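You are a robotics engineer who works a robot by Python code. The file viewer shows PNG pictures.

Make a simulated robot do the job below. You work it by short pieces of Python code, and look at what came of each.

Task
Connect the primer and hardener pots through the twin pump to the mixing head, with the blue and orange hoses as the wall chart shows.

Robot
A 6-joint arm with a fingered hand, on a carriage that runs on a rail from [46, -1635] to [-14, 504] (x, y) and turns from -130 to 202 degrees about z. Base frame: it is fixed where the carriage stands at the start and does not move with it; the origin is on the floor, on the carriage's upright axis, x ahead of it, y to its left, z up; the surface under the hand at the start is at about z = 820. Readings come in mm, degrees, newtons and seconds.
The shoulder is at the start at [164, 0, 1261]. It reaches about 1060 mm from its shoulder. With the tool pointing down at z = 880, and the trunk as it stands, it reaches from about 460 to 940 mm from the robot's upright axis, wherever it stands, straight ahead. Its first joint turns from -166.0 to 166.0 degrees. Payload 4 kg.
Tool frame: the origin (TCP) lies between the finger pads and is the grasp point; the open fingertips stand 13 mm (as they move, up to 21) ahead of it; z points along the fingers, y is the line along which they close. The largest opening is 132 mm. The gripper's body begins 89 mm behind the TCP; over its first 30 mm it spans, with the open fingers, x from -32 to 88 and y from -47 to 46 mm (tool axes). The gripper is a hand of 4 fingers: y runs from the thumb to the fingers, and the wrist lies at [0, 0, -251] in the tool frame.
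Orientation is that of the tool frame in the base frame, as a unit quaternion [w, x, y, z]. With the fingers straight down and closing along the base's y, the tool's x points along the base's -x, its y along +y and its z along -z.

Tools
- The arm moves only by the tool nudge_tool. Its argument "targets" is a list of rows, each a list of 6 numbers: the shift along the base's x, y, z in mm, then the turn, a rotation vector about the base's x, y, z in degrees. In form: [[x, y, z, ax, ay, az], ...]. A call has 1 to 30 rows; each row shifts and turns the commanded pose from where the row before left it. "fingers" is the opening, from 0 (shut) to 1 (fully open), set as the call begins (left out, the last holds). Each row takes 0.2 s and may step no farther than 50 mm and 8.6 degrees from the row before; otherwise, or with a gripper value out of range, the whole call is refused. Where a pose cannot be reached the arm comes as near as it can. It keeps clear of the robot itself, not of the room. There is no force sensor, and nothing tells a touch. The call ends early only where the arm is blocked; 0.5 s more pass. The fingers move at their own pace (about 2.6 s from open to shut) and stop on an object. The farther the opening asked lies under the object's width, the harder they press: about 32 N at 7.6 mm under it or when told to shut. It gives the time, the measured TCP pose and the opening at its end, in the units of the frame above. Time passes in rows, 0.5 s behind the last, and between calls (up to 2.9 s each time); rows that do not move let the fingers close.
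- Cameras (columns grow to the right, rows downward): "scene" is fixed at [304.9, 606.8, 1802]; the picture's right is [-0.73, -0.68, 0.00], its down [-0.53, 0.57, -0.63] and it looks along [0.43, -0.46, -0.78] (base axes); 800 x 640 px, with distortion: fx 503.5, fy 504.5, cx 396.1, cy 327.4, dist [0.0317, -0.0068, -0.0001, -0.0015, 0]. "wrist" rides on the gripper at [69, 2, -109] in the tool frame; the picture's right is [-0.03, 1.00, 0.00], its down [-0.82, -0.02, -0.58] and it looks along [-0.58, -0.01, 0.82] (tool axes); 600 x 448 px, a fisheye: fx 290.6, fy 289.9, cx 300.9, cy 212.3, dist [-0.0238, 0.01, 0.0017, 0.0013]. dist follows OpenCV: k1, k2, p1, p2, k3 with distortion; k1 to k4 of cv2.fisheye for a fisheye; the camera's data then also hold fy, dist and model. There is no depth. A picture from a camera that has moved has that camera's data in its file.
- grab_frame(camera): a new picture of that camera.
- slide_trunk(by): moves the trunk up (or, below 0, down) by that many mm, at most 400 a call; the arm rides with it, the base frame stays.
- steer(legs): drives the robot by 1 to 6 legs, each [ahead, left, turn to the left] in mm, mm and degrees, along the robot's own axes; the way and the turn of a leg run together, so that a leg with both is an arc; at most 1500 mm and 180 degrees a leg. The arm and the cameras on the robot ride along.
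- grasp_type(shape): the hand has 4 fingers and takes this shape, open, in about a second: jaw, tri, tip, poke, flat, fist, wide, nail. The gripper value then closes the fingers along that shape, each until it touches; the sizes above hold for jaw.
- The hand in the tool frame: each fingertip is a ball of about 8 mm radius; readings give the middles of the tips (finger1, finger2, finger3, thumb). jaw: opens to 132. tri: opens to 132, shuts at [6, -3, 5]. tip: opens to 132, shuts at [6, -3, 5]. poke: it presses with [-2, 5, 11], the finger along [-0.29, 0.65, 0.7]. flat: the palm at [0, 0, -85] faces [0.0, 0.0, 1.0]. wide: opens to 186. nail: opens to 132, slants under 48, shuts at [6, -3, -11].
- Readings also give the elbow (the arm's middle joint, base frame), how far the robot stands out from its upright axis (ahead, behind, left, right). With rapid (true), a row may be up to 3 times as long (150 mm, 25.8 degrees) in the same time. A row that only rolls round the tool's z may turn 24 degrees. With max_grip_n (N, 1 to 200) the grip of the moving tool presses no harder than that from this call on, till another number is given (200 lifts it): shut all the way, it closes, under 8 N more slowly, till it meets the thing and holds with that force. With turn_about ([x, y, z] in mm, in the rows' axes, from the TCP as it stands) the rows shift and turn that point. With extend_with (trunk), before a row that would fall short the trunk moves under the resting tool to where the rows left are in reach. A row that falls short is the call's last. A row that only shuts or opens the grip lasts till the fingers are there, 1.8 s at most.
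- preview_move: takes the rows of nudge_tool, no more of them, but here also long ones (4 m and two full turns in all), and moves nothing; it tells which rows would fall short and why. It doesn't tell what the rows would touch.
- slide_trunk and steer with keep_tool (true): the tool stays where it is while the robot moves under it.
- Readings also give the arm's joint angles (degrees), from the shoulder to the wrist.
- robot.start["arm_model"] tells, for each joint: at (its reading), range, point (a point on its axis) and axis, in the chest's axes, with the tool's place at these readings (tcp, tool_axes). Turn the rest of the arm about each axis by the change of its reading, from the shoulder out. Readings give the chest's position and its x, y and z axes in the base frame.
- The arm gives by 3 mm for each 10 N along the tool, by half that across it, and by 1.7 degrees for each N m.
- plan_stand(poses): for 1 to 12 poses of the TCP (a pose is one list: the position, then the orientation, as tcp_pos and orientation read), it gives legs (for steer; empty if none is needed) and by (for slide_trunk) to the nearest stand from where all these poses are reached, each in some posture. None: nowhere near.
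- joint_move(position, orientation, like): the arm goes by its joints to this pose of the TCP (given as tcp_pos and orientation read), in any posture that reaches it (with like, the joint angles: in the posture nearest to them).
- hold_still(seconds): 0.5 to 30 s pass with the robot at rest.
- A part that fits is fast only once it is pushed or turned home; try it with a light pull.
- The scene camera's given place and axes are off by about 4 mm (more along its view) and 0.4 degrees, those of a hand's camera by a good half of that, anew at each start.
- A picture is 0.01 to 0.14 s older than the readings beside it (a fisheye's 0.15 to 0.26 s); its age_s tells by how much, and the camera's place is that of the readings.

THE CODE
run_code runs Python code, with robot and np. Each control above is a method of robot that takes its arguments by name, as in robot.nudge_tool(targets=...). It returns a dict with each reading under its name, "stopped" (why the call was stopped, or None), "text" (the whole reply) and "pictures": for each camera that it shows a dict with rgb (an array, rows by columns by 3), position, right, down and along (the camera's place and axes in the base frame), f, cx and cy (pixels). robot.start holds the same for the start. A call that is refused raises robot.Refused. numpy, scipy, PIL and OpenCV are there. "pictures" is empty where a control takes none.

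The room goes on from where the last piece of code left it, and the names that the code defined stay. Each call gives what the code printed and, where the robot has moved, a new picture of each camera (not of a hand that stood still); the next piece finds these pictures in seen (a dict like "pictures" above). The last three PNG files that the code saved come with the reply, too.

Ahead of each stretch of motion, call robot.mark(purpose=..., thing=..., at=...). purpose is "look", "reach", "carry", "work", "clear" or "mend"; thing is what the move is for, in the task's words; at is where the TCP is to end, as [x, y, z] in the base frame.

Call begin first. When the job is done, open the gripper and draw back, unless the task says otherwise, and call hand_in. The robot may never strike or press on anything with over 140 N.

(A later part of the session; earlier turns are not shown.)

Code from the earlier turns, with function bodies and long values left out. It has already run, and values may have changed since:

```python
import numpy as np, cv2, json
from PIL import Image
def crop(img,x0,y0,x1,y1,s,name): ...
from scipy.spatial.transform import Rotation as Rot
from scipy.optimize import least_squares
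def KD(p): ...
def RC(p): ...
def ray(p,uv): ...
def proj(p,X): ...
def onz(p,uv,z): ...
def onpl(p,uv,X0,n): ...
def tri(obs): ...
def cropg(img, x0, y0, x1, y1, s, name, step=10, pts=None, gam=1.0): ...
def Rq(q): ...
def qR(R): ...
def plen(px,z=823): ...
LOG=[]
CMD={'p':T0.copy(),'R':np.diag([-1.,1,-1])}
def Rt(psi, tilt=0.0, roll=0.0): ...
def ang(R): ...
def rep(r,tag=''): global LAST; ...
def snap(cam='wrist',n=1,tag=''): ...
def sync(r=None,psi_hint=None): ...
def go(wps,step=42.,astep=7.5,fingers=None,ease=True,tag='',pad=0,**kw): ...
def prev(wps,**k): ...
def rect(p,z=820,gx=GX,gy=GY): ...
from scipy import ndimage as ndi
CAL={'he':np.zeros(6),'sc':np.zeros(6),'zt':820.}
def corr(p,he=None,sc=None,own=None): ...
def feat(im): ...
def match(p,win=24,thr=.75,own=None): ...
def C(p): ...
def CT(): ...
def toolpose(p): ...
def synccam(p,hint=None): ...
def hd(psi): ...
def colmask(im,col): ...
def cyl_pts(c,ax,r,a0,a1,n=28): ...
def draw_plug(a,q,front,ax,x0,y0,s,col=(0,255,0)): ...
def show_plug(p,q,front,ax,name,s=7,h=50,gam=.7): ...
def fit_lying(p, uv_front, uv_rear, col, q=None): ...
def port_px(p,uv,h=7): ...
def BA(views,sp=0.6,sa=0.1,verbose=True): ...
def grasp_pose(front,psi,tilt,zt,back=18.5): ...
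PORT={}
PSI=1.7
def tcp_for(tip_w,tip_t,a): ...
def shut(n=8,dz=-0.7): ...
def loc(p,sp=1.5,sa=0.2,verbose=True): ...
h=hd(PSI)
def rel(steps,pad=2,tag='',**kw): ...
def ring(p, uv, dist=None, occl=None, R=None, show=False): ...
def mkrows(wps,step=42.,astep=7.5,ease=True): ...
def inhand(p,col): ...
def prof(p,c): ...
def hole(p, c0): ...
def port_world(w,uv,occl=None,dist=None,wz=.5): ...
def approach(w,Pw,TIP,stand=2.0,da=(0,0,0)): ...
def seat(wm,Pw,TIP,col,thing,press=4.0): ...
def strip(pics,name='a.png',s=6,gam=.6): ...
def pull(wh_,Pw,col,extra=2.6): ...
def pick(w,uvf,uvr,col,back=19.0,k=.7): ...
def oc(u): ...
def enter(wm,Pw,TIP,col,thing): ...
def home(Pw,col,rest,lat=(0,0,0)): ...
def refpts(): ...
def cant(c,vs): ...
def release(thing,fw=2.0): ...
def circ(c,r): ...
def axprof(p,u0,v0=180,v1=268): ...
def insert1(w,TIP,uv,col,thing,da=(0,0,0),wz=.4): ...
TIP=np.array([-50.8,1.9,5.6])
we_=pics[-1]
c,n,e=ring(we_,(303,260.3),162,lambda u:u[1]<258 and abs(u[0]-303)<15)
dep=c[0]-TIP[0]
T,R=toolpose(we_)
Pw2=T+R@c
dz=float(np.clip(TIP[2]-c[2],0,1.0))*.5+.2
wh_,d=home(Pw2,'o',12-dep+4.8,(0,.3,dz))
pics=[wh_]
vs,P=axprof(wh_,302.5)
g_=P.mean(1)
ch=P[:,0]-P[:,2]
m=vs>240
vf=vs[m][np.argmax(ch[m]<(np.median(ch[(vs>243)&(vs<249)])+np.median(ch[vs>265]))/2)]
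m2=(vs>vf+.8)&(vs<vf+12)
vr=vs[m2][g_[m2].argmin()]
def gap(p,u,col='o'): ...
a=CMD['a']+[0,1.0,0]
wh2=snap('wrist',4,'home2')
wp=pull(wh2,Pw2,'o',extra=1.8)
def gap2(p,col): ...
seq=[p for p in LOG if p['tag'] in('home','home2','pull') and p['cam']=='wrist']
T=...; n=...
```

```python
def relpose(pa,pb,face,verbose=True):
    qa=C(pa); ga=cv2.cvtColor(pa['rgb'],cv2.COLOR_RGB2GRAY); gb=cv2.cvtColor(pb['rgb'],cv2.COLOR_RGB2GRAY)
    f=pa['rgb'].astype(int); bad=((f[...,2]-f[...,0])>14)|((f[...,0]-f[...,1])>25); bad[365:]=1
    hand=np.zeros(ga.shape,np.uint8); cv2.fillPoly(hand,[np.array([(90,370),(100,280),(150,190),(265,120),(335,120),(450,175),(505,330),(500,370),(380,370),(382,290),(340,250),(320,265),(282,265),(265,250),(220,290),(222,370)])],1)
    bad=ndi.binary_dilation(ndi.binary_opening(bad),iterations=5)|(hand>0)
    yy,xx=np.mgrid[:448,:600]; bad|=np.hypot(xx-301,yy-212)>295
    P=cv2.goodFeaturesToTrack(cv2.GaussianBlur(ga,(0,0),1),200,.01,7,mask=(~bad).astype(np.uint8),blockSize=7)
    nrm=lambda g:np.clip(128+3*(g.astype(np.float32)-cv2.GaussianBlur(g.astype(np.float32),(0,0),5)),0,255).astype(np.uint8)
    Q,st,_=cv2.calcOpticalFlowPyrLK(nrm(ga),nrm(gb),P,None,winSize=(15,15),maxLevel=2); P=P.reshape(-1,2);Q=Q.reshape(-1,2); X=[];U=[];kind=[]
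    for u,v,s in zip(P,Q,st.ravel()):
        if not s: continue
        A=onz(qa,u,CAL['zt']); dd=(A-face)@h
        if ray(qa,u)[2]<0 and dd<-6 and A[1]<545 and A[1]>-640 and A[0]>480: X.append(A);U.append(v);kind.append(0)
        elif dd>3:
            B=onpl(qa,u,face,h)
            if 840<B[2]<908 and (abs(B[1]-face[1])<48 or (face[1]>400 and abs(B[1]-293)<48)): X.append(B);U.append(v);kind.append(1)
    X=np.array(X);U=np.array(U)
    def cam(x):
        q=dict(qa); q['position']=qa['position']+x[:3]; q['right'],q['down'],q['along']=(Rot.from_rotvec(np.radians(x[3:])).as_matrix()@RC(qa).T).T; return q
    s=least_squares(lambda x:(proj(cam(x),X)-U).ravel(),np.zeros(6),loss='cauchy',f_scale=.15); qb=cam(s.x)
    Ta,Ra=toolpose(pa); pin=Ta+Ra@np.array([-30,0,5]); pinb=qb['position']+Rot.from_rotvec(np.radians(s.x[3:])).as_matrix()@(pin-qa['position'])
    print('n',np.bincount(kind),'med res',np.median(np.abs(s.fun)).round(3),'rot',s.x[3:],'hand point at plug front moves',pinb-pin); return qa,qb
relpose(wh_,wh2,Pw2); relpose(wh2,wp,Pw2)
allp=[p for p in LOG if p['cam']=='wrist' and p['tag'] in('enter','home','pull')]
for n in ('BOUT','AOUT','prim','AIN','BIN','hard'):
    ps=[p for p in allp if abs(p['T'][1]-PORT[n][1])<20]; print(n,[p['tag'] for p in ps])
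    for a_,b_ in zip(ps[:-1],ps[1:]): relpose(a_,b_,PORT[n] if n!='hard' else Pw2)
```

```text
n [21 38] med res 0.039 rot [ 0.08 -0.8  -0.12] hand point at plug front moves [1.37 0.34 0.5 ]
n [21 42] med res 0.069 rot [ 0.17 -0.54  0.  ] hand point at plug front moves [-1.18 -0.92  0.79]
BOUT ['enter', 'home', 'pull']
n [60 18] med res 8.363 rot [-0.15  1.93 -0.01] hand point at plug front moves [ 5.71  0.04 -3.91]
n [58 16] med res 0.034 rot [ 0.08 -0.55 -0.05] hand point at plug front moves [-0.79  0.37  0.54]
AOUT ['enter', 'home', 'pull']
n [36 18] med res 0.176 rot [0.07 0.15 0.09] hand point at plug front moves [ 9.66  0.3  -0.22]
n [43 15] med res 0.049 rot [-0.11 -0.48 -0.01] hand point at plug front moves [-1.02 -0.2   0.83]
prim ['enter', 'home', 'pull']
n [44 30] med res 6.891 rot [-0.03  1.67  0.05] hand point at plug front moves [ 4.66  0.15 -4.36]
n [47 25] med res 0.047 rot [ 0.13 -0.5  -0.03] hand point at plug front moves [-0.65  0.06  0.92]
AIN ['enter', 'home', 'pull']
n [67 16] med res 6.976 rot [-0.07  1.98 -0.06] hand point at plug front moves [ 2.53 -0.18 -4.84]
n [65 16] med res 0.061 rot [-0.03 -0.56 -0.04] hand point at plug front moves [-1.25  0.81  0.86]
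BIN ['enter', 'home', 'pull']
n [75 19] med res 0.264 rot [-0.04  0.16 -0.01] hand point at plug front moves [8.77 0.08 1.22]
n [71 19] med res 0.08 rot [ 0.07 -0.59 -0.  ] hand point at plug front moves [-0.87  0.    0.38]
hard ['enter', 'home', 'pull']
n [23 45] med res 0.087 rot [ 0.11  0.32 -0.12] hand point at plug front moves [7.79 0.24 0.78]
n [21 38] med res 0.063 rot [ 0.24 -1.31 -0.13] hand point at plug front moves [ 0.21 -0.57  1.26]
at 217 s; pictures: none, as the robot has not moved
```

```python
release('orange hose plug in the hardener pot',2.5)
PORT['prim']=np.array([856.6,293.5,871.6]); PORT['AIN']=np.array([862.2,87.9,871.0]); PORT['BIN']=np.array([864.6,8.0,870.8]); PORT['AOUT']=np.array([869.7,-161.5,871.0])
AR=[PSI,3.0,0]; FF=np.array([1.0,0.8,1.0])
def to_plug(n,thing,backoff=(-16,0,12)):
    tg=tcp_for(PORT[n]-21*h,[-18,0,5.0],AR)+FF; p0=CMD['p'].copy(); s=np.sign(tg[1]-p0[1])
    robot.mark(purpose='reach',thing=thing,at=[round(x) for x in tg])
    wps=[(p0+backoff,AR),(p0+[-26,s*10,36],AR),(tg+[-22,-s*12,38],AR),(tg+[-8,0,15],AR),(tg,AR)]
    go(wps,step=28,astep=5,pad=2,tag='to '+n)
    w=snap('wrist',5,'at '+n); loc(w); T,R=toolpose(w); print('port in tool',R.T@(PORT[n]-T)); return w
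wA=to_plug('prim','blue hose plug in the primer pot'); _=inhand(wA,'b'); print(gap2(wA,'b'))
cropg(wA['rgb'],255,140,345,285,8,'a.png',10,gam=.6);
```

```text
open t 218.4 tcp [814.4, 451.4, 878.7] d [-2.   -2.14  2.  ] ang [0.35 2.06 0.22] w 27.8 stop None
   tips [[17.9, 21.4, 4.9], [-18.5, 20.7, 5.1], [-17.3, -21.4, 4.4], [17.3, -21.4, 5.1]] j [-45.0, 53.8, 0.0, 62.2, -1.5, 62.4, -44.1]
to prim t 221.5 tcp [818.0, 290.3, 876.9] d [-0.38 -2.84  0.25] ang [ 1.6   2.98 -0.04] w 27.3 stop None
   tips [[17.9, 21.4, 4.9], [-18.5, 20.7, 5.1], [-18.0, -20.0, 4.8], [17.3, -21.4, 5.1]] j [-34.6, 39.9, 0.0, 90.4, -2.3, 47.1, -54.9]
loc 5 [-1.59 -0.04 -0.26 -0.01  0.07  0.08] rms 0.54 tool [816.58 291.27 875.87] [1.81 3.13 0.07]
port in tool [-39.78   0.95   6.45]
inhand uf 301.7 w 28.4 ur 300.4 w 28.0 vf 259.3 yaw 0.0 tip [-51.71   0.82   5.2 ]
front 259.2 rim-front 2.9 edge-front 1.7 edge-junc 60.8
at 222 s; pictures: scene, wrist, a.png
```

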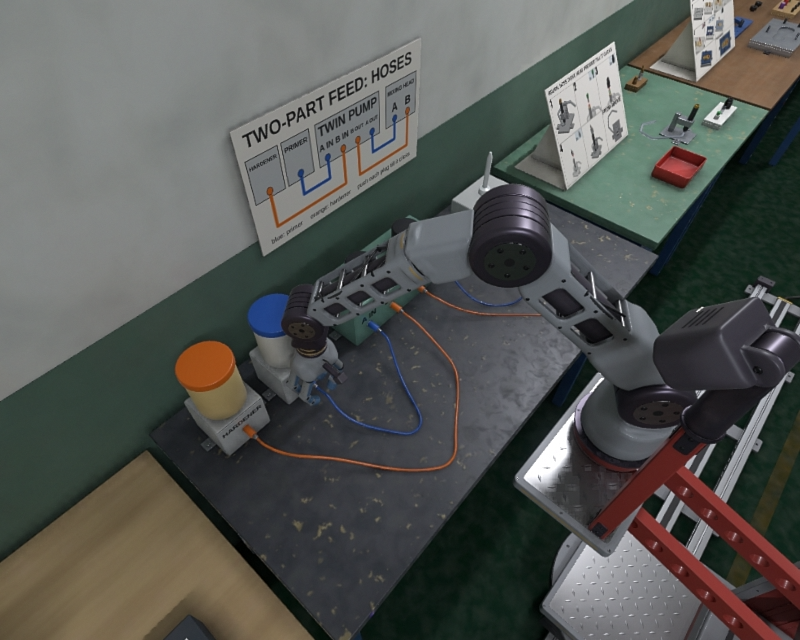

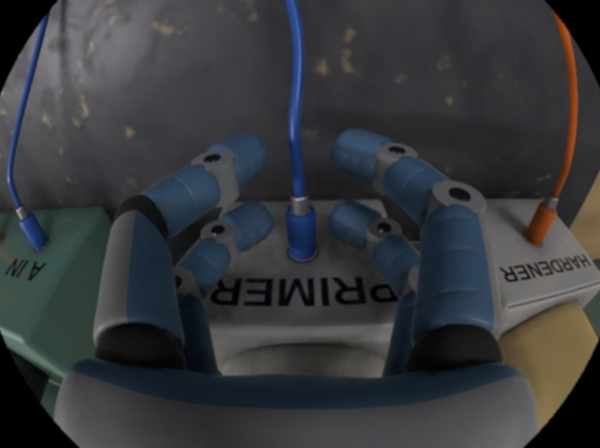

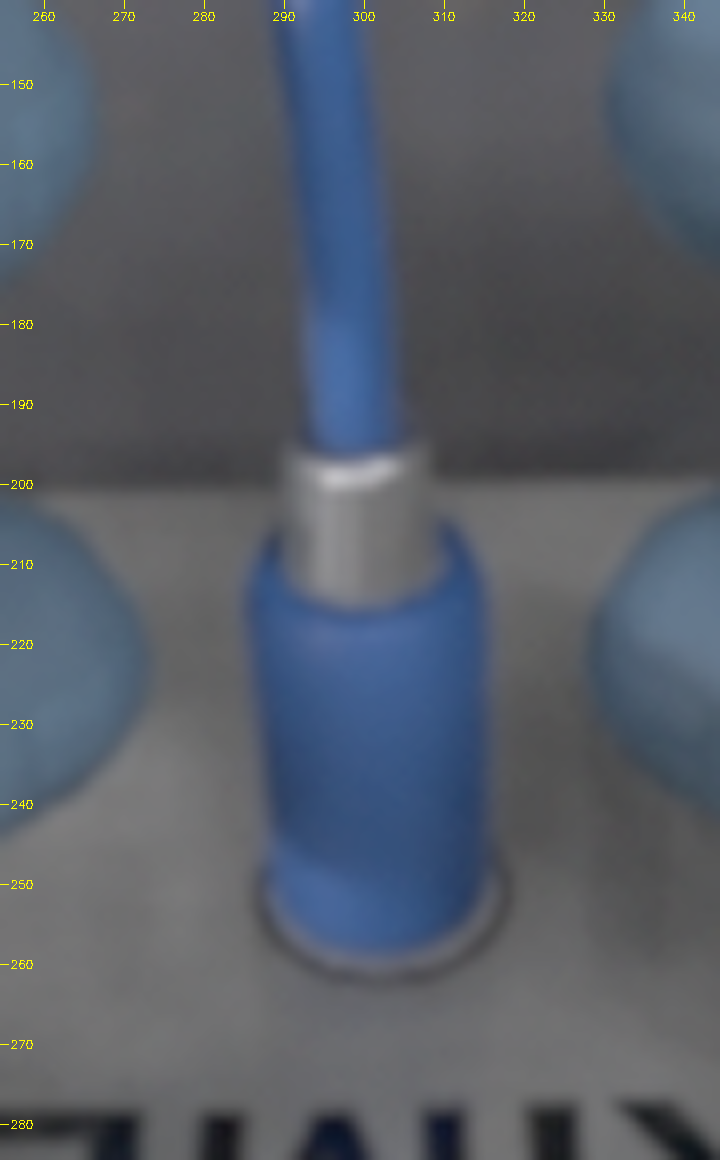

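```python
def repress(n,w0_,thing,col,push=6.0):
    robot.mark(purpose='work',thing=thing,at=[round(x) for x in CMD['p']+h])
    T,R=toolpose(w0_); c=R.T@(PORT[n]-T)
    robot.nudge_tool(targets=[[0]*6],fingers=0.0,max_grip_n=25)
    rel([push/3*h]*3,pad=3,tag='press')
    w1_=snap('wrist',5,'repress '+n); print('pressed',gap2(w1_,col))
    rel([-(push+2.5)/2*h]*2,pad=3,max_grip_n=12,fingers=0.0,tag='pull')
    w2_=snap('wrist',5,'repull '+n); print('pulled',gap2(w2_,col))
    release(thing,2.5)
    w3_=snap('wrist',5,'free '+n); print('free',gap2(w3_,col))
    for x in (w1_,w2_,w3_): relpose(w0_,x,PORT[n])
    Image.fromarray(np.hstack([cropg(x['rgb'],278,185,326,272,7,None,10,gam=.55) for x in (w0_,w1_,w2_,w3_)])).save('a.png')
    return w1_,w2_,w3_
RPp=repress('prim',wA,'blue hose plug in the primer pot','b')
```

```text
press t 224.7 tcp [819.0, 291.6, 876.0] d [-5.38 -1.71 -0.65] ang [ 1.6   2.75 -0.04] w 0.0 stop None
   tips [[17.5, 8.2, 6.0], [-18.6, 12.6, 4.3], [-17.6, -10.3, 3.6], [18.3, -6.8, 6.0]] j [-34.5, 40.3, 0.0, 89.7, -2.1, 47.8, -55.2]
pressed front 257.4 rim-front 1.7 edge-front 0.8 edge-junc 46.4
pull t 226.2 tcp [817.6, 293.0, 876.3] d [ 1.72 -0.06 -0.35] ang [1.38 3.32 0.19] w 0.0 stop None
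   tips [[18.6, 9.6, 5.7], [-18.6, 12.6, 4.3], [-17.3, -10.7, 5.2], [18.3, -7.6, 6.9]] j [-34.8, 39.8, 0.0, 90.4, -2.4, 47.0, -54.6]
pulled front 257.4 rim-front 1.6 edge-front 0.7 edge-junc 44.8
open t 227.2 tcp [817.4, 293.1, 876.3] d [-0.98 -0.04 -0.35] ang [1.72 3.09 0.07] w 27.2 stop None
   tips [[18.3, 21.3, 5.6], [-17.5, 21.5, 5.6], [-18.0, -22.0, 4.4], [18.1, -21.8, 4.6]] j [-34.7, 39.9, 0.0, 90.2, -2.3, 47.2, -54.8]
free front 257.5 rim-front 2.5 edge-front 1.6 edge-junc 59.0
n [58 32] med res 0.072 rot [-0.14  0.33 -0.  ] hand point at plug front moves [ 1.95 -0.21  0.21]
n [58 32] med res 0.06 rot [ 0.05 -0.17 -0.12] hand point at plug front moves [0.64 0.45 1.34]
n [58 32] med res 0.047 rot [-0.02  0.03 -0.  ] hand point at plug front moves [0.44 0.88 1.24]
at 227 s; pictures: scene, wrist, a.png
```

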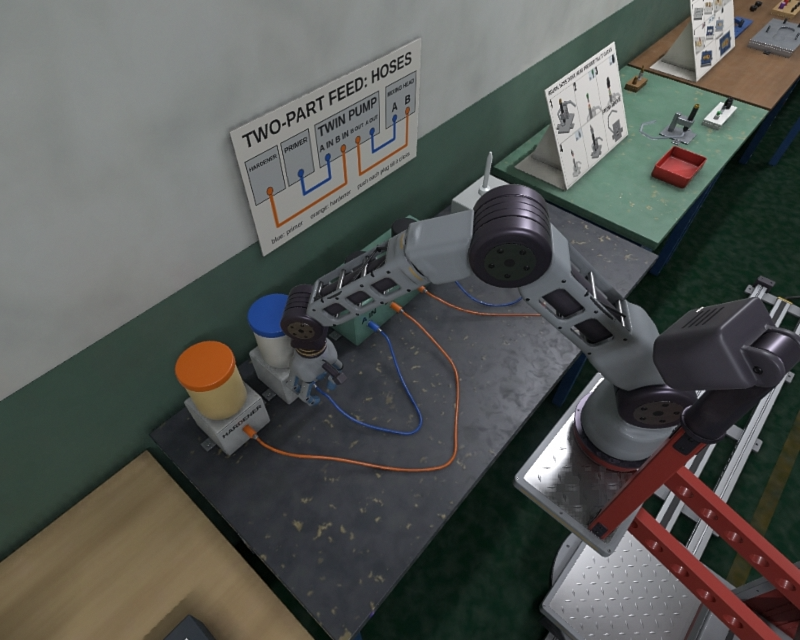

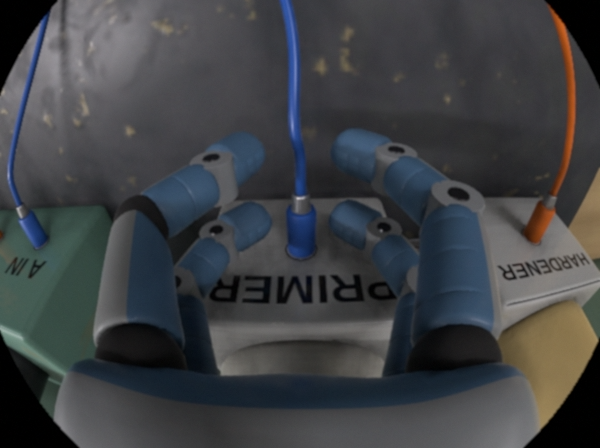

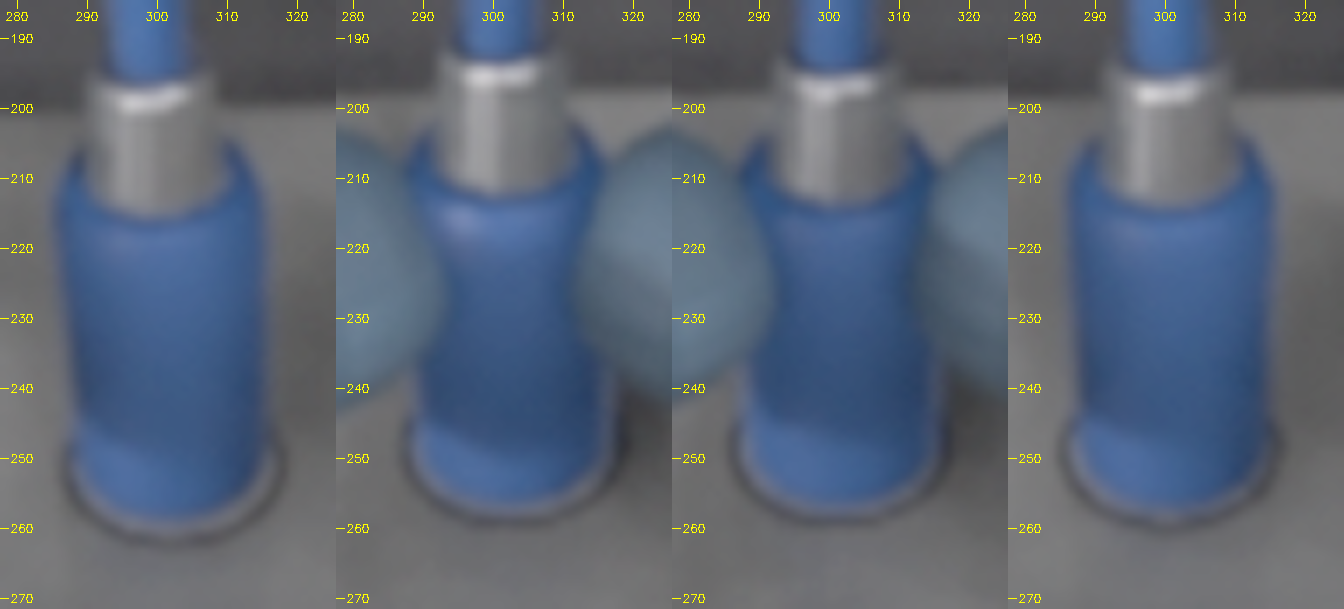

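```python
def plugshift(pa,pb,n):
    qa,qb=relpose(pa,pb,PORT[n]); out=[]
    for l,r_,(v0,v1) in ((1,6.6,(-7,3)),(28,5.2,(-5,5)),(37.6,4,(-5,5))):
        X=PORT[n]-l*h+[0,0,r_]; ua=proj(qa,X); ub=proj(qb,X)
        def pr(p,u):
            im=p['rgb'].astype(np.float32); vs=u[1]+np.arange(-9,9,.1); M=im[...,2]-im[...,0]
            return np.mean([ndi.map_coordinates(M,[vs,np.full_like(vs,u[0]+du)],order=3) for du in (-2,-1,0,1,2)],0)
        A=np.gradient(pr(pa,ua));B=np.gradient(pr(pb,ub)); cc=np.correlate(B,A[25:-25],'valid'); dv=(cc.argmax()-25)*.1
        out.append(round(float(dv/(proj(qb,X+h)-ub)[1]),2))
    print('advance (mm) at front, junction, ferrule end',out)
plugshift(wA,RPp[2],'prim')
wB=to_plug('AIN','blue hose plug in pump A IN'); _=inhand(wB,'b'); print(gap2(wB,'b'))
cropg(wB['rgb'],255,140,345,285,8,'a.png',10,gam=.6);
```

```text
n [58 32] med res 0.047 rot [-0.02  0.03 -0.  ] hand point at plug front moves [0.44 0.88 1.24]
advance (mm) at front, junction, ferrule end [0.55, 0.6, 0.67]
to AIN t 230.7 tcp [822.2, 87.0, 876.0] d [-1.78 -0.54 -0.05] ang [1.72 3.09 0.07] w 26.3 stop None
   tips [[18.3, 21.3, 5.6], [-17.5, 21.5, 5.6], [-17.9, -20.1, 6.7], [18.1, -21.8, 4.6]] j [-15.9, 31.0, 0.0, 107.8, -1.2, 38.3, -74.2]
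loc 6 [-0.55 -0.27  0.17  0.09  0.03 -0.04] rms 0.38 tool [823.24  85.89 875.14] [1.61 3.08 0.14]
port in tool [-38.73   0.91   6.24]
inhand uf 301.5 w 29.0 ur 300.4 w 29.7 vf 258.7 yaw -0.2 tip [-51.27   0.65   5.2 ]
front 257.9 rim-front 2.3 edge-front 1.1 edge-junc 58.9
at 231 s; pictures: scene, wrist, a.png
```

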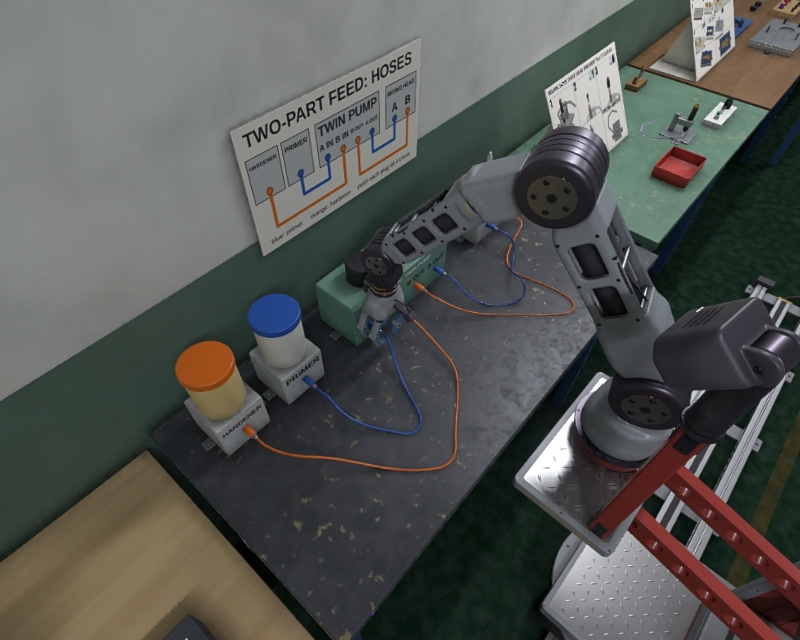

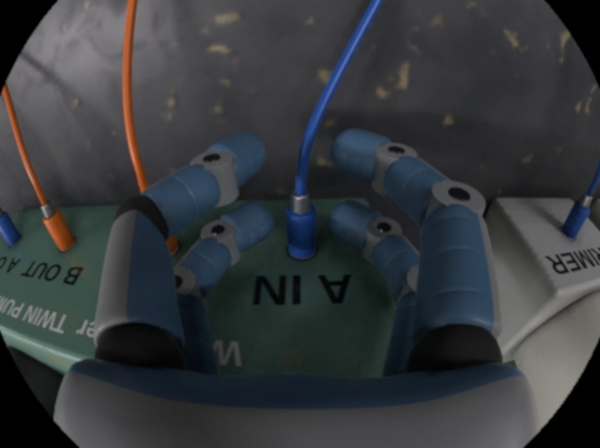

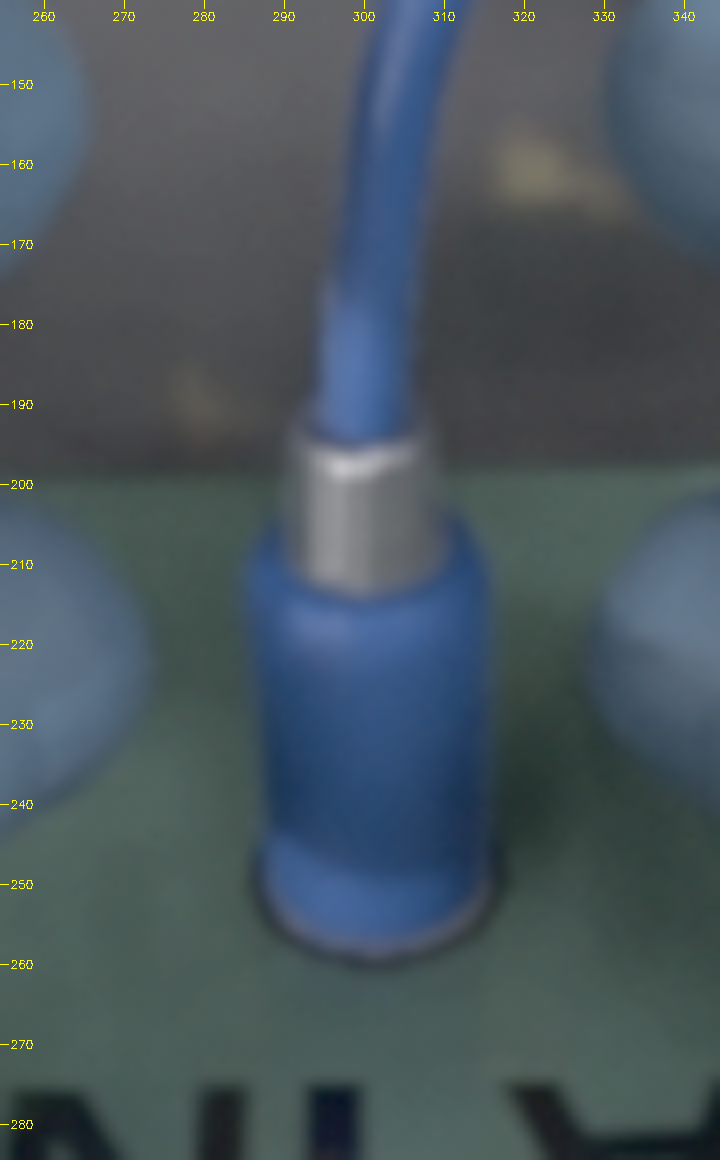

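```python
import inspect
print(CMD)
print(PORT)
from PIL import Image
s=robot.grab_frame(camera='scene')
w=robot.grab_frame(camera='wrist')
Image.fromarray(s['pictures']['scene']['rgb']).save('s_now.png')
Image.fromarray(w['pictures']['wrist']['rgb']).resize((1200,896),Image.LANCZOS).save('w_now.png')
print(w['text'])
```

```text
{'p': array([823.98,  87.54, 876.05]), 'R': array([[-1.  , -0.03,  0.05],
       [-0.03,  1.  ,  0.  ],
       [-0.05,  0.  , -1.  ]]), 'a': array([1.7, 3. , 0. ])}
{'HB': array([ 878.6, -476.6,  870.9]), 'BOUT': array([867.64, -81.68, 870.76]), 'AOUT': array([ 869.7, -161.5,  871. ]), 'HA': array([ 876.78, -396.46,  870.61]), 'prim': array([856.6, 293.5, 871.6]), 'AIN': array([862.2,  87.9, 871. ]), 'BIN': array([864.6,   8. , 870.8]), 'hard': array([852.2, 452.8, 870.9])}
taken
at 231 s; pictures: s_now.png, w_now.png
```

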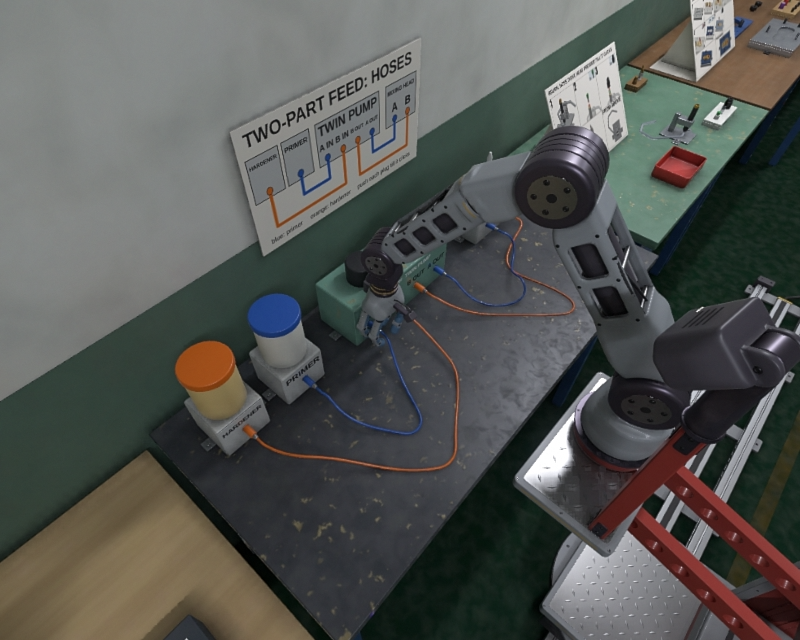

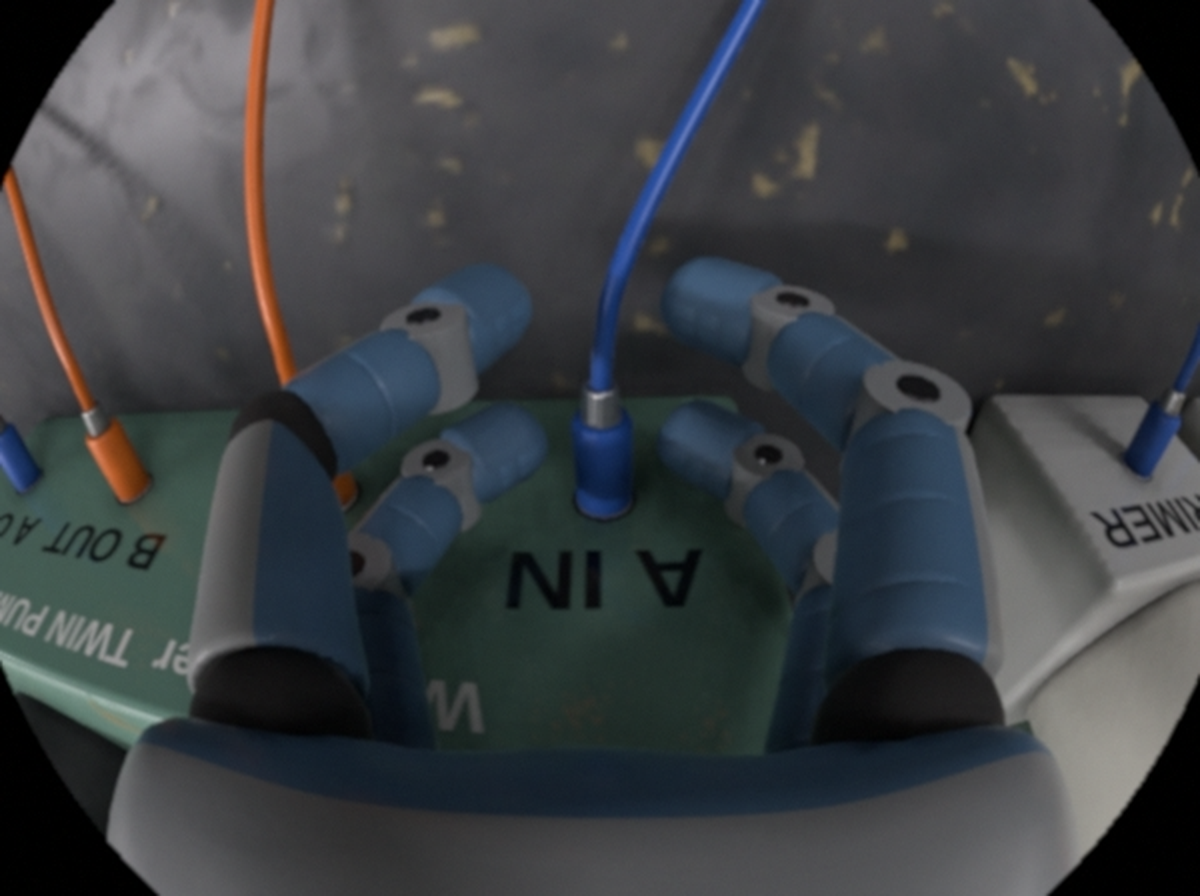

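```python
res=repress('AIN',wB,'blue hose plug in pump A IN','b')
print('before',gap2(wB,'b'))
plugshift(wB,res[2],'AIN')
```

```text
press t 234.0 tcp [826.9, 86.1, 876.7] d [-3.08 -1.61  0.65] ang [1.61 2.98 0.07] w 0.0 stop None
   tips [[18.1, 7.4, 6.2], [-17.6, 12.6, 5.4], [-17.9, -11.9, 5.8], [19.1, -1.9, 5.7]] j [-15.8, 31.3, 0.0, 106.9, -1.2, 39.0, -74.3]
pressed front 251.5 rim-front 3.0 edge-front 1.8 edge-junc 48.6
pull t 235.1 tcp [824.7, 88.1, 876.7] d [3.22 0.64 0.65] ang [1.72 3.44 0.06] w 0.0 stop None
   tips [[18.0, 6.9, 6.3], [-17.8, 12.3, 4.5], [-17.9, -11.9, 5.8], [18.1, -1.8, 6.1]] j [-16.1, 30.8, 0.0, 107.8, -1.4, 38.1, -73.9]
pulled front 254.1 rim-front 3.7 edge-front 2.2 edge-junc 48.0
open t 236.0 tcp [823.4, 87.6, 875.4] d [-0.58  0.06 -0.65] ang [ 1.6   3.09 -0.04] w 27.7 stop None
   tips [[17.3, 22.1, 5.1], [-18.4, 21.5, 4.8], [-18.0, -22.0, 4.8], [18.1, -20.5, 4.9]] j [-16.0, 31.0, 0.0, 107.9, -1.2, 38.1, -74.2]
free front 258.7 rim-front 3.4 edge-front 1.9 edge-junc 47.0
n [57 15] med res 0.071 rot [-0.05  0.17 -0.02] hand point at plug front moves [3.22 0.25 1.07]
n [57 15] med res 0.07 rot [ 0.02 -0.28 -0.06] hand point at plug front moves [0.51 0.76 1.23]
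n [56 15] med res 0.053 rot [ 0.   -0.04  0.01] hand point at plug front moves [-0.37  0.4  -0.93]
before front 257.9 rim-front 2.3 edge-front 1.1 edge-junc 58.9
n [56 15] med res 0.053 rot [ 0.   -0.04  0.01] hand point at plug front moves [-0.37  0.4  -0.93]
advance (mm) at front, junction, ferrule end [-0.7, -1.14, -1.05]
at 236 s; pictures: scene, wrist, a.png
```

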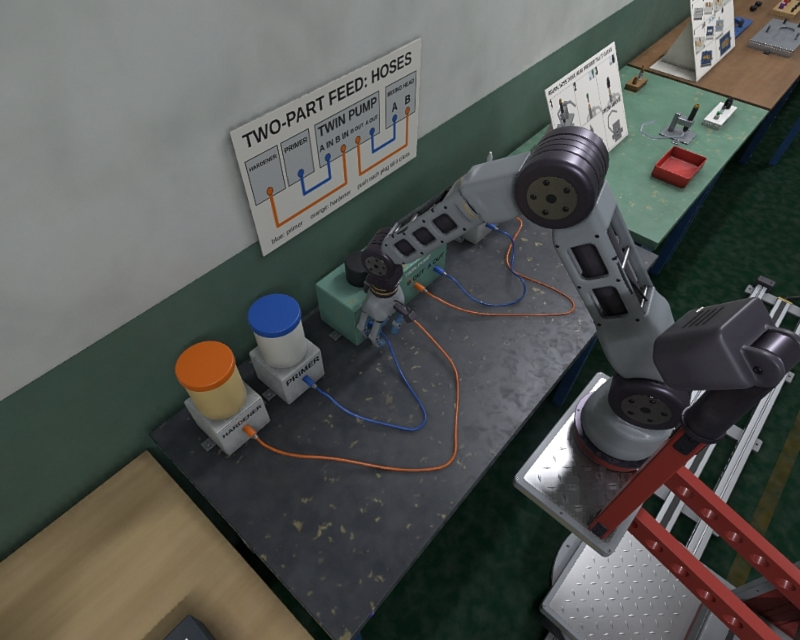

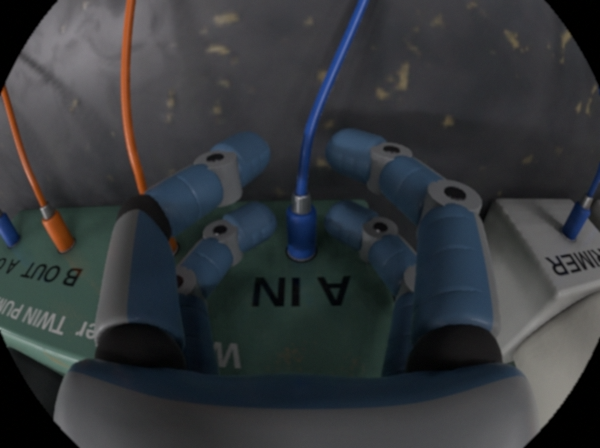

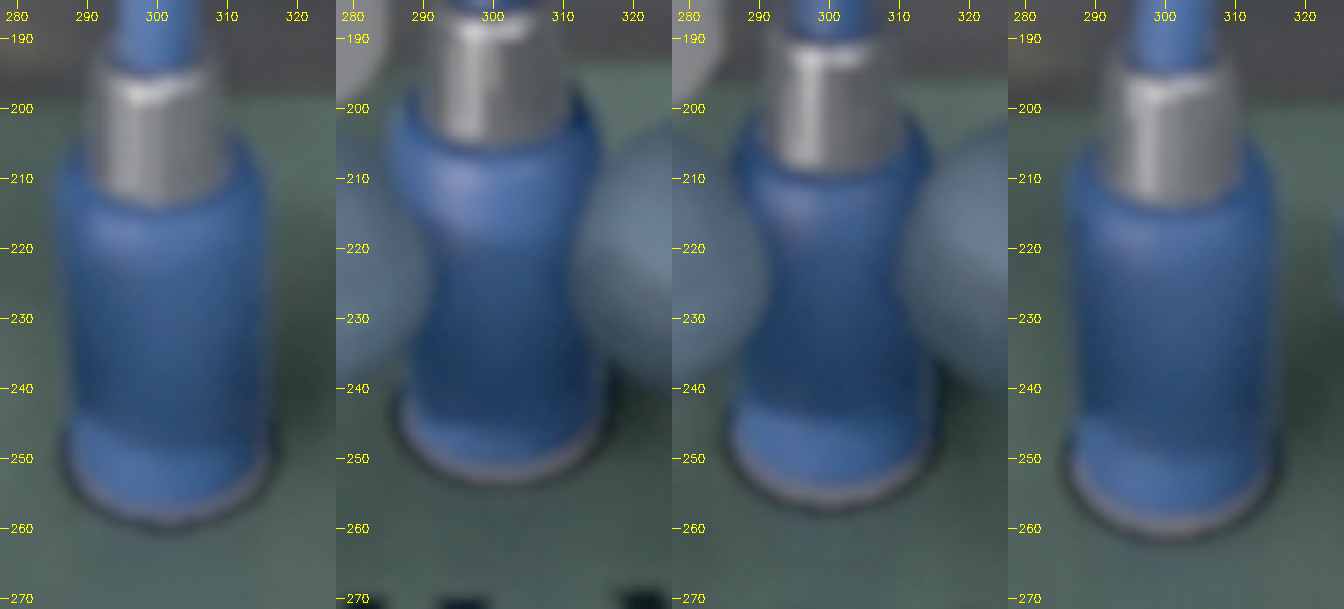

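```python
wC=snap('wrist',8,'free AIN later'); print(gap2(wC,'b')); plugshift(wB,wC,'AIN'); plugshift(res[2],wC,'AIN')
for i,p in enumerate(LOG):
    if p['cam']=='wrist': 
        g=''
        t=p['tag']
        try:
            im=p['rgb'].astype(float); c=im[236:244,296:306].mean((0,1)); col='o' if c[0]>c[2] else 'b'
            if abs(c[0]-c[2])>25: g=col+' '+gap2(p,col)
        except Exception as e: g=''
        print(i,t,np.round(p['T'],1),g)
Image.fromarray(np.hstack([cropg(x['rgb'],278,185,326,272,9,None,10,gam=.55) for x in (wB,res[2],wC)])).save('a.png')
```

```text
d point at plug front moves [-0.01  0.    0.01]
advance (mm) at front, junction, ferrule end [-0.08, 0.0, 0.0]
0 start [ 663.4 -345.8 1228.8] 
2 way1 [ 646.9 -150.9 1078.3] 
4 hover1 [623.5  42.5 931.9] 
6 low1 [617.8  38.4 880.1] 
8 low2 [612.6  34.3 864.2] 
10 at1 [616.4  33.5 836.7] o front 252.1 rim-front 4.8 edge-front 2.2 edge-junc 45.8
12 at1b [616.3  34.  836.2] o front 251.8 rim-front 5.0 edge-front 2.2 edge-junc 45.4
13 grip1 [616.7  36.3 836. ] o front 249.4 rim-front 6.0 edge-front 2.3 edge-junc 46.5
15 lift1 [623.9  26.6 902.8] o front 249.1 rim-front 6.0 edge-front 0.1 edge-junc 44.0
16 preHB [ 785.9 -475.7  878.9] 
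18 set1 [ 783.1 -476.2  852.2] 
20 at2 [ 788.9 -463.   835. ] o front 254.5 rim-front 6.0 edge-front 0.1 edge-junc 47.1
21 grip2 [ 789.1 -463.4  835.4] o front 253.6 rim-front 6.0 edge-front 0.1 edge-junc 49.6
22 pre2 [ 789.1 -463.4  835.4] o front 253.6 rim-front 6.0 edge-front 0.0 edge-junc 49.6
24 pre2 [ 818.8 -478.   876.4] o front 253.0 rim-front 0.9 edge-front 0.8 edge-junc 49.0
26 mouth [ 832.3 -477.9  881.6] o front 253.1 rim-front 6.0 edge-front 4.6 edge-junc 52.8
27 mouth [ 832.3 -477.9  881.6] o front 253.1 rim-front 6.0 edge-front 5.4 edge-junc 53.8
28 mouth2 [ 831.9 -478.   881.5] o front 253.0 rim-front 6.0 edge-front 2.5 edge-junc 50.8
29 in4 [ 833.7 -478.2  874.8] o front 253.0 rim-front 6.0 edge-front 1.8 edge-junc 50.2
30 in7 [ 836.9 -478.   875.6] o front 252.3 rim-front 6.0 edge-front 5.9 edge-junc 54.1
31 home [ 843.7 -478.2  876.1] o front 251.6 rim-front 6.0 edge-front 5.1 edge-junc 52.9
33 home2 [ 844.8 -478.5  876.8] o front 251.5 rim-front 2.5 edge-front 1.5 edge-junc 49.7
34 pull [ 845.1 -478.   876.8] o front 251.9 rim-front 2.1 edge-front 1.3 edge-junc 48.2
36 hover o4 [571.1  32.4 871.2] 
38 at [580.2  35.4 834.2] o front 256.0 rim-front 6.0 edge-front 2.5 edge-junc 49.3
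39 grip [580.2  35.4 834.2] o front 256.0 rim-front 6.0 edge-front 2.8 edge-junc 49.7
40 at [576.5  34.7 834.1] o front 254.8 rim-front 6.0 edge-front 1.4 edge-junc 48.2
41 grip [577.4  34.7 834.6] o front 256.1 rim-front 6.0 edge-front 4.3 edge-junc 52.1
42 preBOUT [803.4 -85.8 874.4] o front 256.3 rim-front 6.0 edge-front 0.3 edge-junc 48.4
43 mouthBOUT [816.2 -83.4 877.6] o front 256.0 rim-front 6.0 edge-front 1.0 edge-junc 48.9
44 enter [820.4 -82.4 876. ] o front 255.4 rim-front 6.0 edge-front 5.9 edge-junc 53.2
45 home [832.6 -82.6 876.4] o front 254.5 rim-front 2.6 edge-front 1.3 edge-junc 48.2
46 pull [829.5 -83.  878.6] o front 254.9 rim-front 2.4 edge-front 1.0 edge-junc 47.9
47 hover b4 [580.8 355.7 869.4] 
48 at [578.9 357.2 835.5] b front 254.2 rim-front 6.0 edge-front 3.2 edge-junc 49.1
49 grip [576.8 357.4 836.2] b front 253.5 rim-front 6.0 edge-front 4.0 edge-junc 52.0
50 preAOUT [ 808.1 -163.5  875.4] b front 253.5 rim-front 6.0 edge-front 2.3 edge-junc 51.7
51 mouthAOUT [ 818.8 -162.3  876.3] b front 253.7 rim-front 5.8 edge-front 2.6 edge-junc 52.2
52 enter [ 825.8 -161.4  876.9] b front 251.9 rim-front 6.0 edge-front 4.2 edge-junc 52.3
53 home [ 836.5 -162.4  877.2] 
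54 pull [ 833.5 -162.6  877.1] b front 252.2 rim-front 3.0 edge-front 2.0 edge-junc 49.5
56 hover b3 [602.5 251.7 870.3] 
57 at [600.4 255.2 834.7] b front 255.2 rim-front 6.0 edge-front 2.7 edge-junc 49.8
58 grip [600.5 255.1 835. ] b front 254.3 rim-front 6.0 edge-front 2.4 edge-junc 49.8
59 preHA [ 812.6 -398.2  875.4] b front 253.6 rim-front 6.0 edge-front 5.9 edge-junc 53.0
60 mouth [ 827.2 -397.7  875.3] b front 253.6 rim-front 6.0 edge-front 2.9 edge-junc 50.0
61 enter [ 832.6 -398.8  876. ] b front 252.0 rim-front 6.0 edge-front 5.9 edge-junc 55.0
62 home [ 838.8 -399.7  875.3] b front 249.9 rim-front 4.5 edge-front 3.4 edge-junc 53.2
63 stuck [ 838.8 -399.7  875.3] b front 250.0 rim-front 4.3 edge-front 3.1 edge-junc 53.0
65 regrip [ 835.2 -397.6  869.8] b front 264.8 rim-front 2.7 edge-front 1.7 edge-junc 66.0
66 level [ 836.5 -395.8  874.6] b front 255.1 rim-front 2.5 edge-front 1.7 edge-junc 49.5
67 home [ 842.3 -395.6  874.9] b front 254.6 rim-front 2.0 edge-front 1.0 edge-junc 48.4
68 pull [ 841.1 -395.2  876.5] b front 254.3 rim-front 2.2 edge-front 1.3 edge-junc 48.0
69 pull [ 840.9 -395.5  876.3] b front 254.7 rim-front 1.8 edge-front 0.9 edge-junc 47.4
71 hover b2 [574.8 460.2 872. ] 
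72 at [573.6 461.1 834.8] b front 257.2 rim-front 6.0 edge-front 2.2 edge-junc 48.5
73 grip [573.7 461.6 834.8] b front 258.5 rim-front 6.0 edge-front 2.1 edge-junc 49.9
74 prePRIM [790.2 289.8 874.3] b front 258.4 rim-front 6.0 edge-front -0.2 edge-junc 48.0
75 mouth [803.5 293.3 875.5] b front 258.4 rim-front 6.0 edge-front 1.2 edge-junc 49.4
76 mouth [803.8 292.7 876.6] b front 258.4 rim-front 6.0 edge-front 0.5 edge-junc 48.8
77 mouth [805.  292.7 874.2] b front 258.4 rim-front 5.8 edge-front 1.6 edge-junc 50.0
78 enter [810.7 293.  875.2] b front 257.6 rim-front 6.0 edge-front 5.9 edge-junc 53.4
79 home [820.2 293.8 875.1] b front 257.0 rim-front 4.2 edge-front 2.8 edge-junc 50.6
80 pull [819.5 292.3 875.5] b front 257.3 rim-front 3.2 edge-front 2.1 edge-junc 49.2
82 hover b1 [567.1 504.3 870. ] 
83 at [567.5 501.9 835.7] b front 254.8 rim-front 6.0 edge-front 2.8 edge-junc 49.3
84 grip [568.  503.3 835.2] b front 255.8 rim-front 6.0 edge-front 2.8 edge-junc 50.3
85 preAIN [798.   86.1 873.7] b front 255.1 rim-front 6.0 edge-front 1.1 edge-junc 48.6
86 mouth [809.8  86.6 878.3] b front 255.3 rim-front 6.0 edge-front 1.1 edge-junc 48.8
87 enter [818.7  88.1 876.6] b front 254.2 rim-front 6.0 edge-front 5.9 edge-junc 53.2
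88 home [827.2  86.7 877.9] b front 251.7 rim-front 4.3 edge-front 2.9 edge-junc 50.3
89 pull [825.5  87.2 877.5] b front 252.8 rim-front 4.1 edge-front 2.7 edge-junc 49.2
91 hover o1 [566.  134.7 870. ] 
92 at [565.2 138.6 833.8] o front 256.7 rim-front 2.1 edge-front 0.7 edge-junc 48.6
93 grip [566.6 138.7 834.8] o front 254.9 rim-front 0.9 edge-front 0.8 edge-junc 49.7
94 preBIN [800.8   3.4 873.7] o front 255.0 rim-front 6.0 edge-front 0.9 edge-junc 50.3
95 mouth [814.7   5.8 876.5] o front 254.8 rim-front 6.0 edge-front 1.2 edge-junc 50.2
96 mouth [812.8   5.3 877.8] o front 254.7 rim-front 6.0 edge-front 1.8 edge-junc 50.8
97 enter [821.2   6.3 874.9] o front 253.9 rim-front 6.0 edge-front 5.9 edge-junc 54.2
98 home [828.8   7.7 876.7] o front 252.8 rim-front 3.4 edge-front 2.0 edge-junc 49.4
99 pull [828.8   8.7 876.5] o front 253.6 rim-front 3.5 edge-front 2.1 edge-junc 48.7
101 hover o2 [525.8 164.9 868.9] 
102 at [529.7 164.9 835.1] o front 257.0 rim-front 1.7 edge-front 0.2 edge-junc 47.4
103 grip [529.6 165.1 835.4] o front 257.6 rim-front 2.1 edge-front -0.1 edge-junc 48.0
104 preHARD [786.8 449.4 875.6] o front 257.5 rim-front 6.0 edge-front -0.5 edge-junc 42.0
105 mouth [796.3 449.9 876.8] o front 257.5 rim-front 6.0 edge-front -0.2 edge-junc 42.4
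106 enter [806.7 451.5 875.7] o front 256.8 rim-front 6.0 edge-front -0.3 edge-junc 41.8
107 home [815.2 452.8 875.2] o front 255.8 rim-front 4.2 edge-front 2.7 edge-junc 43.8
108 home2 [815.4 452.2 876.1] o front 255.1 rim-front 2.3 edge-front 0.6 edge-junc 41.1
109 pull [814.6 452.  877. ] o front 255.7 rim-front 2.2 edge-front 1.0 edge-junc 41.7
110 at prim [818.  290.3 876.9] b front 259.2 rim-front 2.9 edge-front 1.7 edge-junc 60.8
111 repress prim [819.  291.6 876. ] b front 257.4 rim-front 1.7 edge-front 0.8 edge-junc 46.4
112 repull prim [817.6 293.  876.3] b front 257.4 rim-front 1.6 edge-front 0.7 edge-junc 44.8
113 free prim [817.4 293.1 876.3] b front 257.5 rim-front 2.5 edge-front 1.6 edge-junc 59.0
114 at AIN [822.2  87.  876. ] b front 257.9 rim-front 2.3 edge-front 1.1 edge-junc 58.9
115 repress AIN [826.9  86.1 876.7] b front 251.5 rim-front 3.0 edge-front 1.8 edge-junc 48.6
116 repull AIN [824.7  88.1 876.7] b front 254.1 rim-front 3.7 edge-front 2.2 edge-junc 48.0
117 free AIN [823.4  87.6 875.4] b front 258.7 rim-front 3.4 edge-front 1.9 edge-junc 47.0
118 free AIN later [823.4  87.6 875.4] b front 258.7 rim-front 3.3 edge-front 2.0 edge-junc 46.9
at 236 s; pictures: a.png
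```

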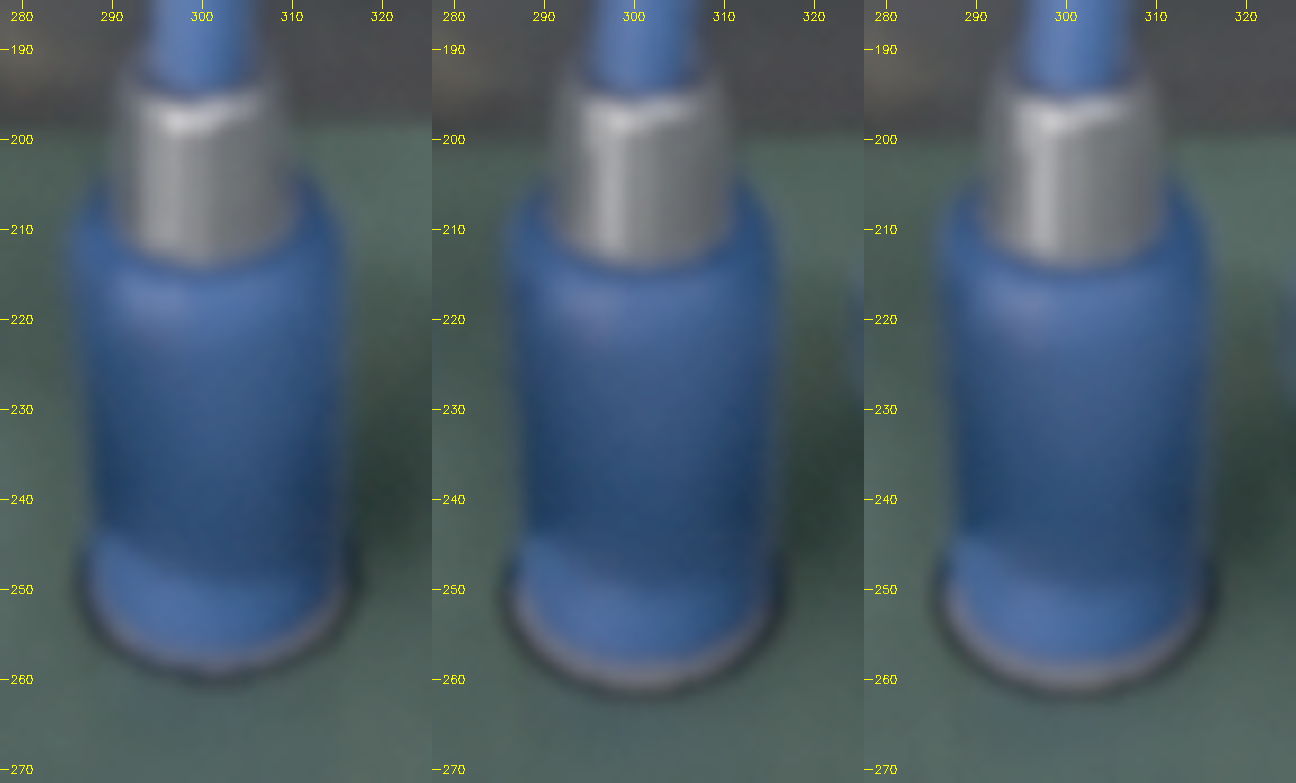

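```python
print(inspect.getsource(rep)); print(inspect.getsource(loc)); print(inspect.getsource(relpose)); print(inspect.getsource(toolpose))
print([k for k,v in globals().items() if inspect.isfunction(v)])
Image.fromarray(np.hstack([cropg(LOG[i]['rgb'],282,175,322,270,5,None,10,gam=.6) for i in (78,79,80,110,111,112,113)])).save('a.png')
Image.fromarray(np.hstack([cropg(LOG[i]['rgb'],282,175,322,270,5,None,10,gam=.6) for i in (87,88,89,114,115,116,118)])).save('b.png')
```

```text
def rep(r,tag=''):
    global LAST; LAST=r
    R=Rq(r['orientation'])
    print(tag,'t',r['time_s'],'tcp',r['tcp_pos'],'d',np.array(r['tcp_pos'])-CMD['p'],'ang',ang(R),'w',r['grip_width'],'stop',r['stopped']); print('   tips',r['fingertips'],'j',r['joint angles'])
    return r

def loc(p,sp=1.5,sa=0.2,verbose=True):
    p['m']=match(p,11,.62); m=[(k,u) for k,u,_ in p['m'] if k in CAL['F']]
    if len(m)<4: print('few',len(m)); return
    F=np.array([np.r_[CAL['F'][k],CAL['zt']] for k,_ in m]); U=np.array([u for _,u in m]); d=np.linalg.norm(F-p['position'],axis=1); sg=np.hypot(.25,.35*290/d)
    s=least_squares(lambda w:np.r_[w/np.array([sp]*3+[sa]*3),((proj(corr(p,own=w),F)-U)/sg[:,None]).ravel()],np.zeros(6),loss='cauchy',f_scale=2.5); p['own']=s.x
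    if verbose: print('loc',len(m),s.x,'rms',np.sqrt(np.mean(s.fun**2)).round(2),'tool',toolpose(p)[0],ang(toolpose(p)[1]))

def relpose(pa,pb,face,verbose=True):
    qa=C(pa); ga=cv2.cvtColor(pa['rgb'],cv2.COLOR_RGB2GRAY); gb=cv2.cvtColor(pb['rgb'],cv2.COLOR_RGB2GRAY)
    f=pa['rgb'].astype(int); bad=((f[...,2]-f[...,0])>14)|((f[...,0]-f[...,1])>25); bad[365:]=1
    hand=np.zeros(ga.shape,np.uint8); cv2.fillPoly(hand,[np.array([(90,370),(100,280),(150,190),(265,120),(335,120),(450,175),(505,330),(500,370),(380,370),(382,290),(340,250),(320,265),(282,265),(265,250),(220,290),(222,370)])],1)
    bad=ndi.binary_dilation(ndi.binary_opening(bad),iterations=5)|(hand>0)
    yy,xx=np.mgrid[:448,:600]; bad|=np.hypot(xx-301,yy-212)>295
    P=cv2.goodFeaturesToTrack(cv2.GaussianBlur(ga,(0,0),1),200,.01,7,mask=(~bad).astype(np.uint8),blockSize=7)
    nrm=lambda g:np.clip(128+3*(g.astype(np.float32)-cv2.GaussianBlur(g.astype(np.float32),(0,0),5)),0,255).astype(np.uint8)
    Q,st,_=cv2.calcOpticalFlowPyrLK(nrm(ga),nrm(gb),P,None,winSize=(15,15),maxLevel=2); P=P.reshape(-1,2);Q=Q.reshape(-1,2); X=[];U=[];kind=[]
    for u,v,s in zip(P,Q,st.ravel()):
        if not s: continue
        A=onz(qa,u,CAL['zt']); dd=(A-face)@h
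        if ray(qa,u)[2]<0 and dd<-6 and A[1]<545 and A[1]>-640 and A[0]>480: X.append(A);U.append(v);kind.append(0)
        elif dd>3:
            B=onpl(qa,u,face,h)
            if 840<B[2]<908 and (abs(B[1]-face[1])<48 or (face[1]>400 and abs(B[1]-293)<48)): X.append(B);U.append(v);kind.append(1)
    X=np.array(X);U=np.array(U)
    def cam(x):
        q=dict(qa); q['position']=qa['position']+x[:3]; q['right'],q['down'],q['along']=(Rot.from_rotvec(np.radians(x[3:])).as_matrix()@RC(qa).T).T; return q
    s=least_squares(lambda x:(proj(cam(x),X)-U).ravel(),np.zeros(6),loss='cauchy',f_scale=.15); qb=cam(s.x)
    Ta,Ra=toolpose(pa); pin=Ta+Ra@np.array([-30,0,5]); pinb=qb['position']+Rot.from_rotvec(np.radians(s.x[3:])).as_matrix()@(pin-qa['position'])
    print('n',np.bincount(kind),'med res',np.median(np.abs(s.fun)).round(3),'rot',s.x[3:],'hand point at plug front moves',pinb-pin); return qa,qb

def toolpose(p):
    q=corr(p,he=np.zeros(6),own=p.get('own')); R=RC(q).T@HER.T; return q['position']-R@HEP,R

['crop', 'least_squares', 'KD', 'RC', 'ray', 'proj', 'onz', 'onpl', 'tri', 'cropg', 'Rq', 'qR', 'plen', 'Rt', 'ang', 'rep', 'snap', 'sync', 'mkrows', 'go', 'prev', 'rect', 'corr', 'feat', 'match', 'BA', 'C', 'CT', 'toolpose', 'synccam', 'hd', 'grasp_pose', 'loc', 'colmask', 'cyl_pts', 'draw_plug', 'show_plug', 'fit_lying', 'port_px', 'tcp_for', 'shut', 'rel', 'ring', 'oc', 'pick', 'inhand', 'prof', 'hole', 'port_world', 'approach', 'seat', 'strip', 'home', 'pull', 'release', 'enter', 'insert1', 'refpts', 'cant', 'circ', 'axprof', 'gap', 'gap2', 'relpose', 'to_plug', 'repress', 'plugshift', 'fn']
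at 236 s; pictures: a.png, b.png
```

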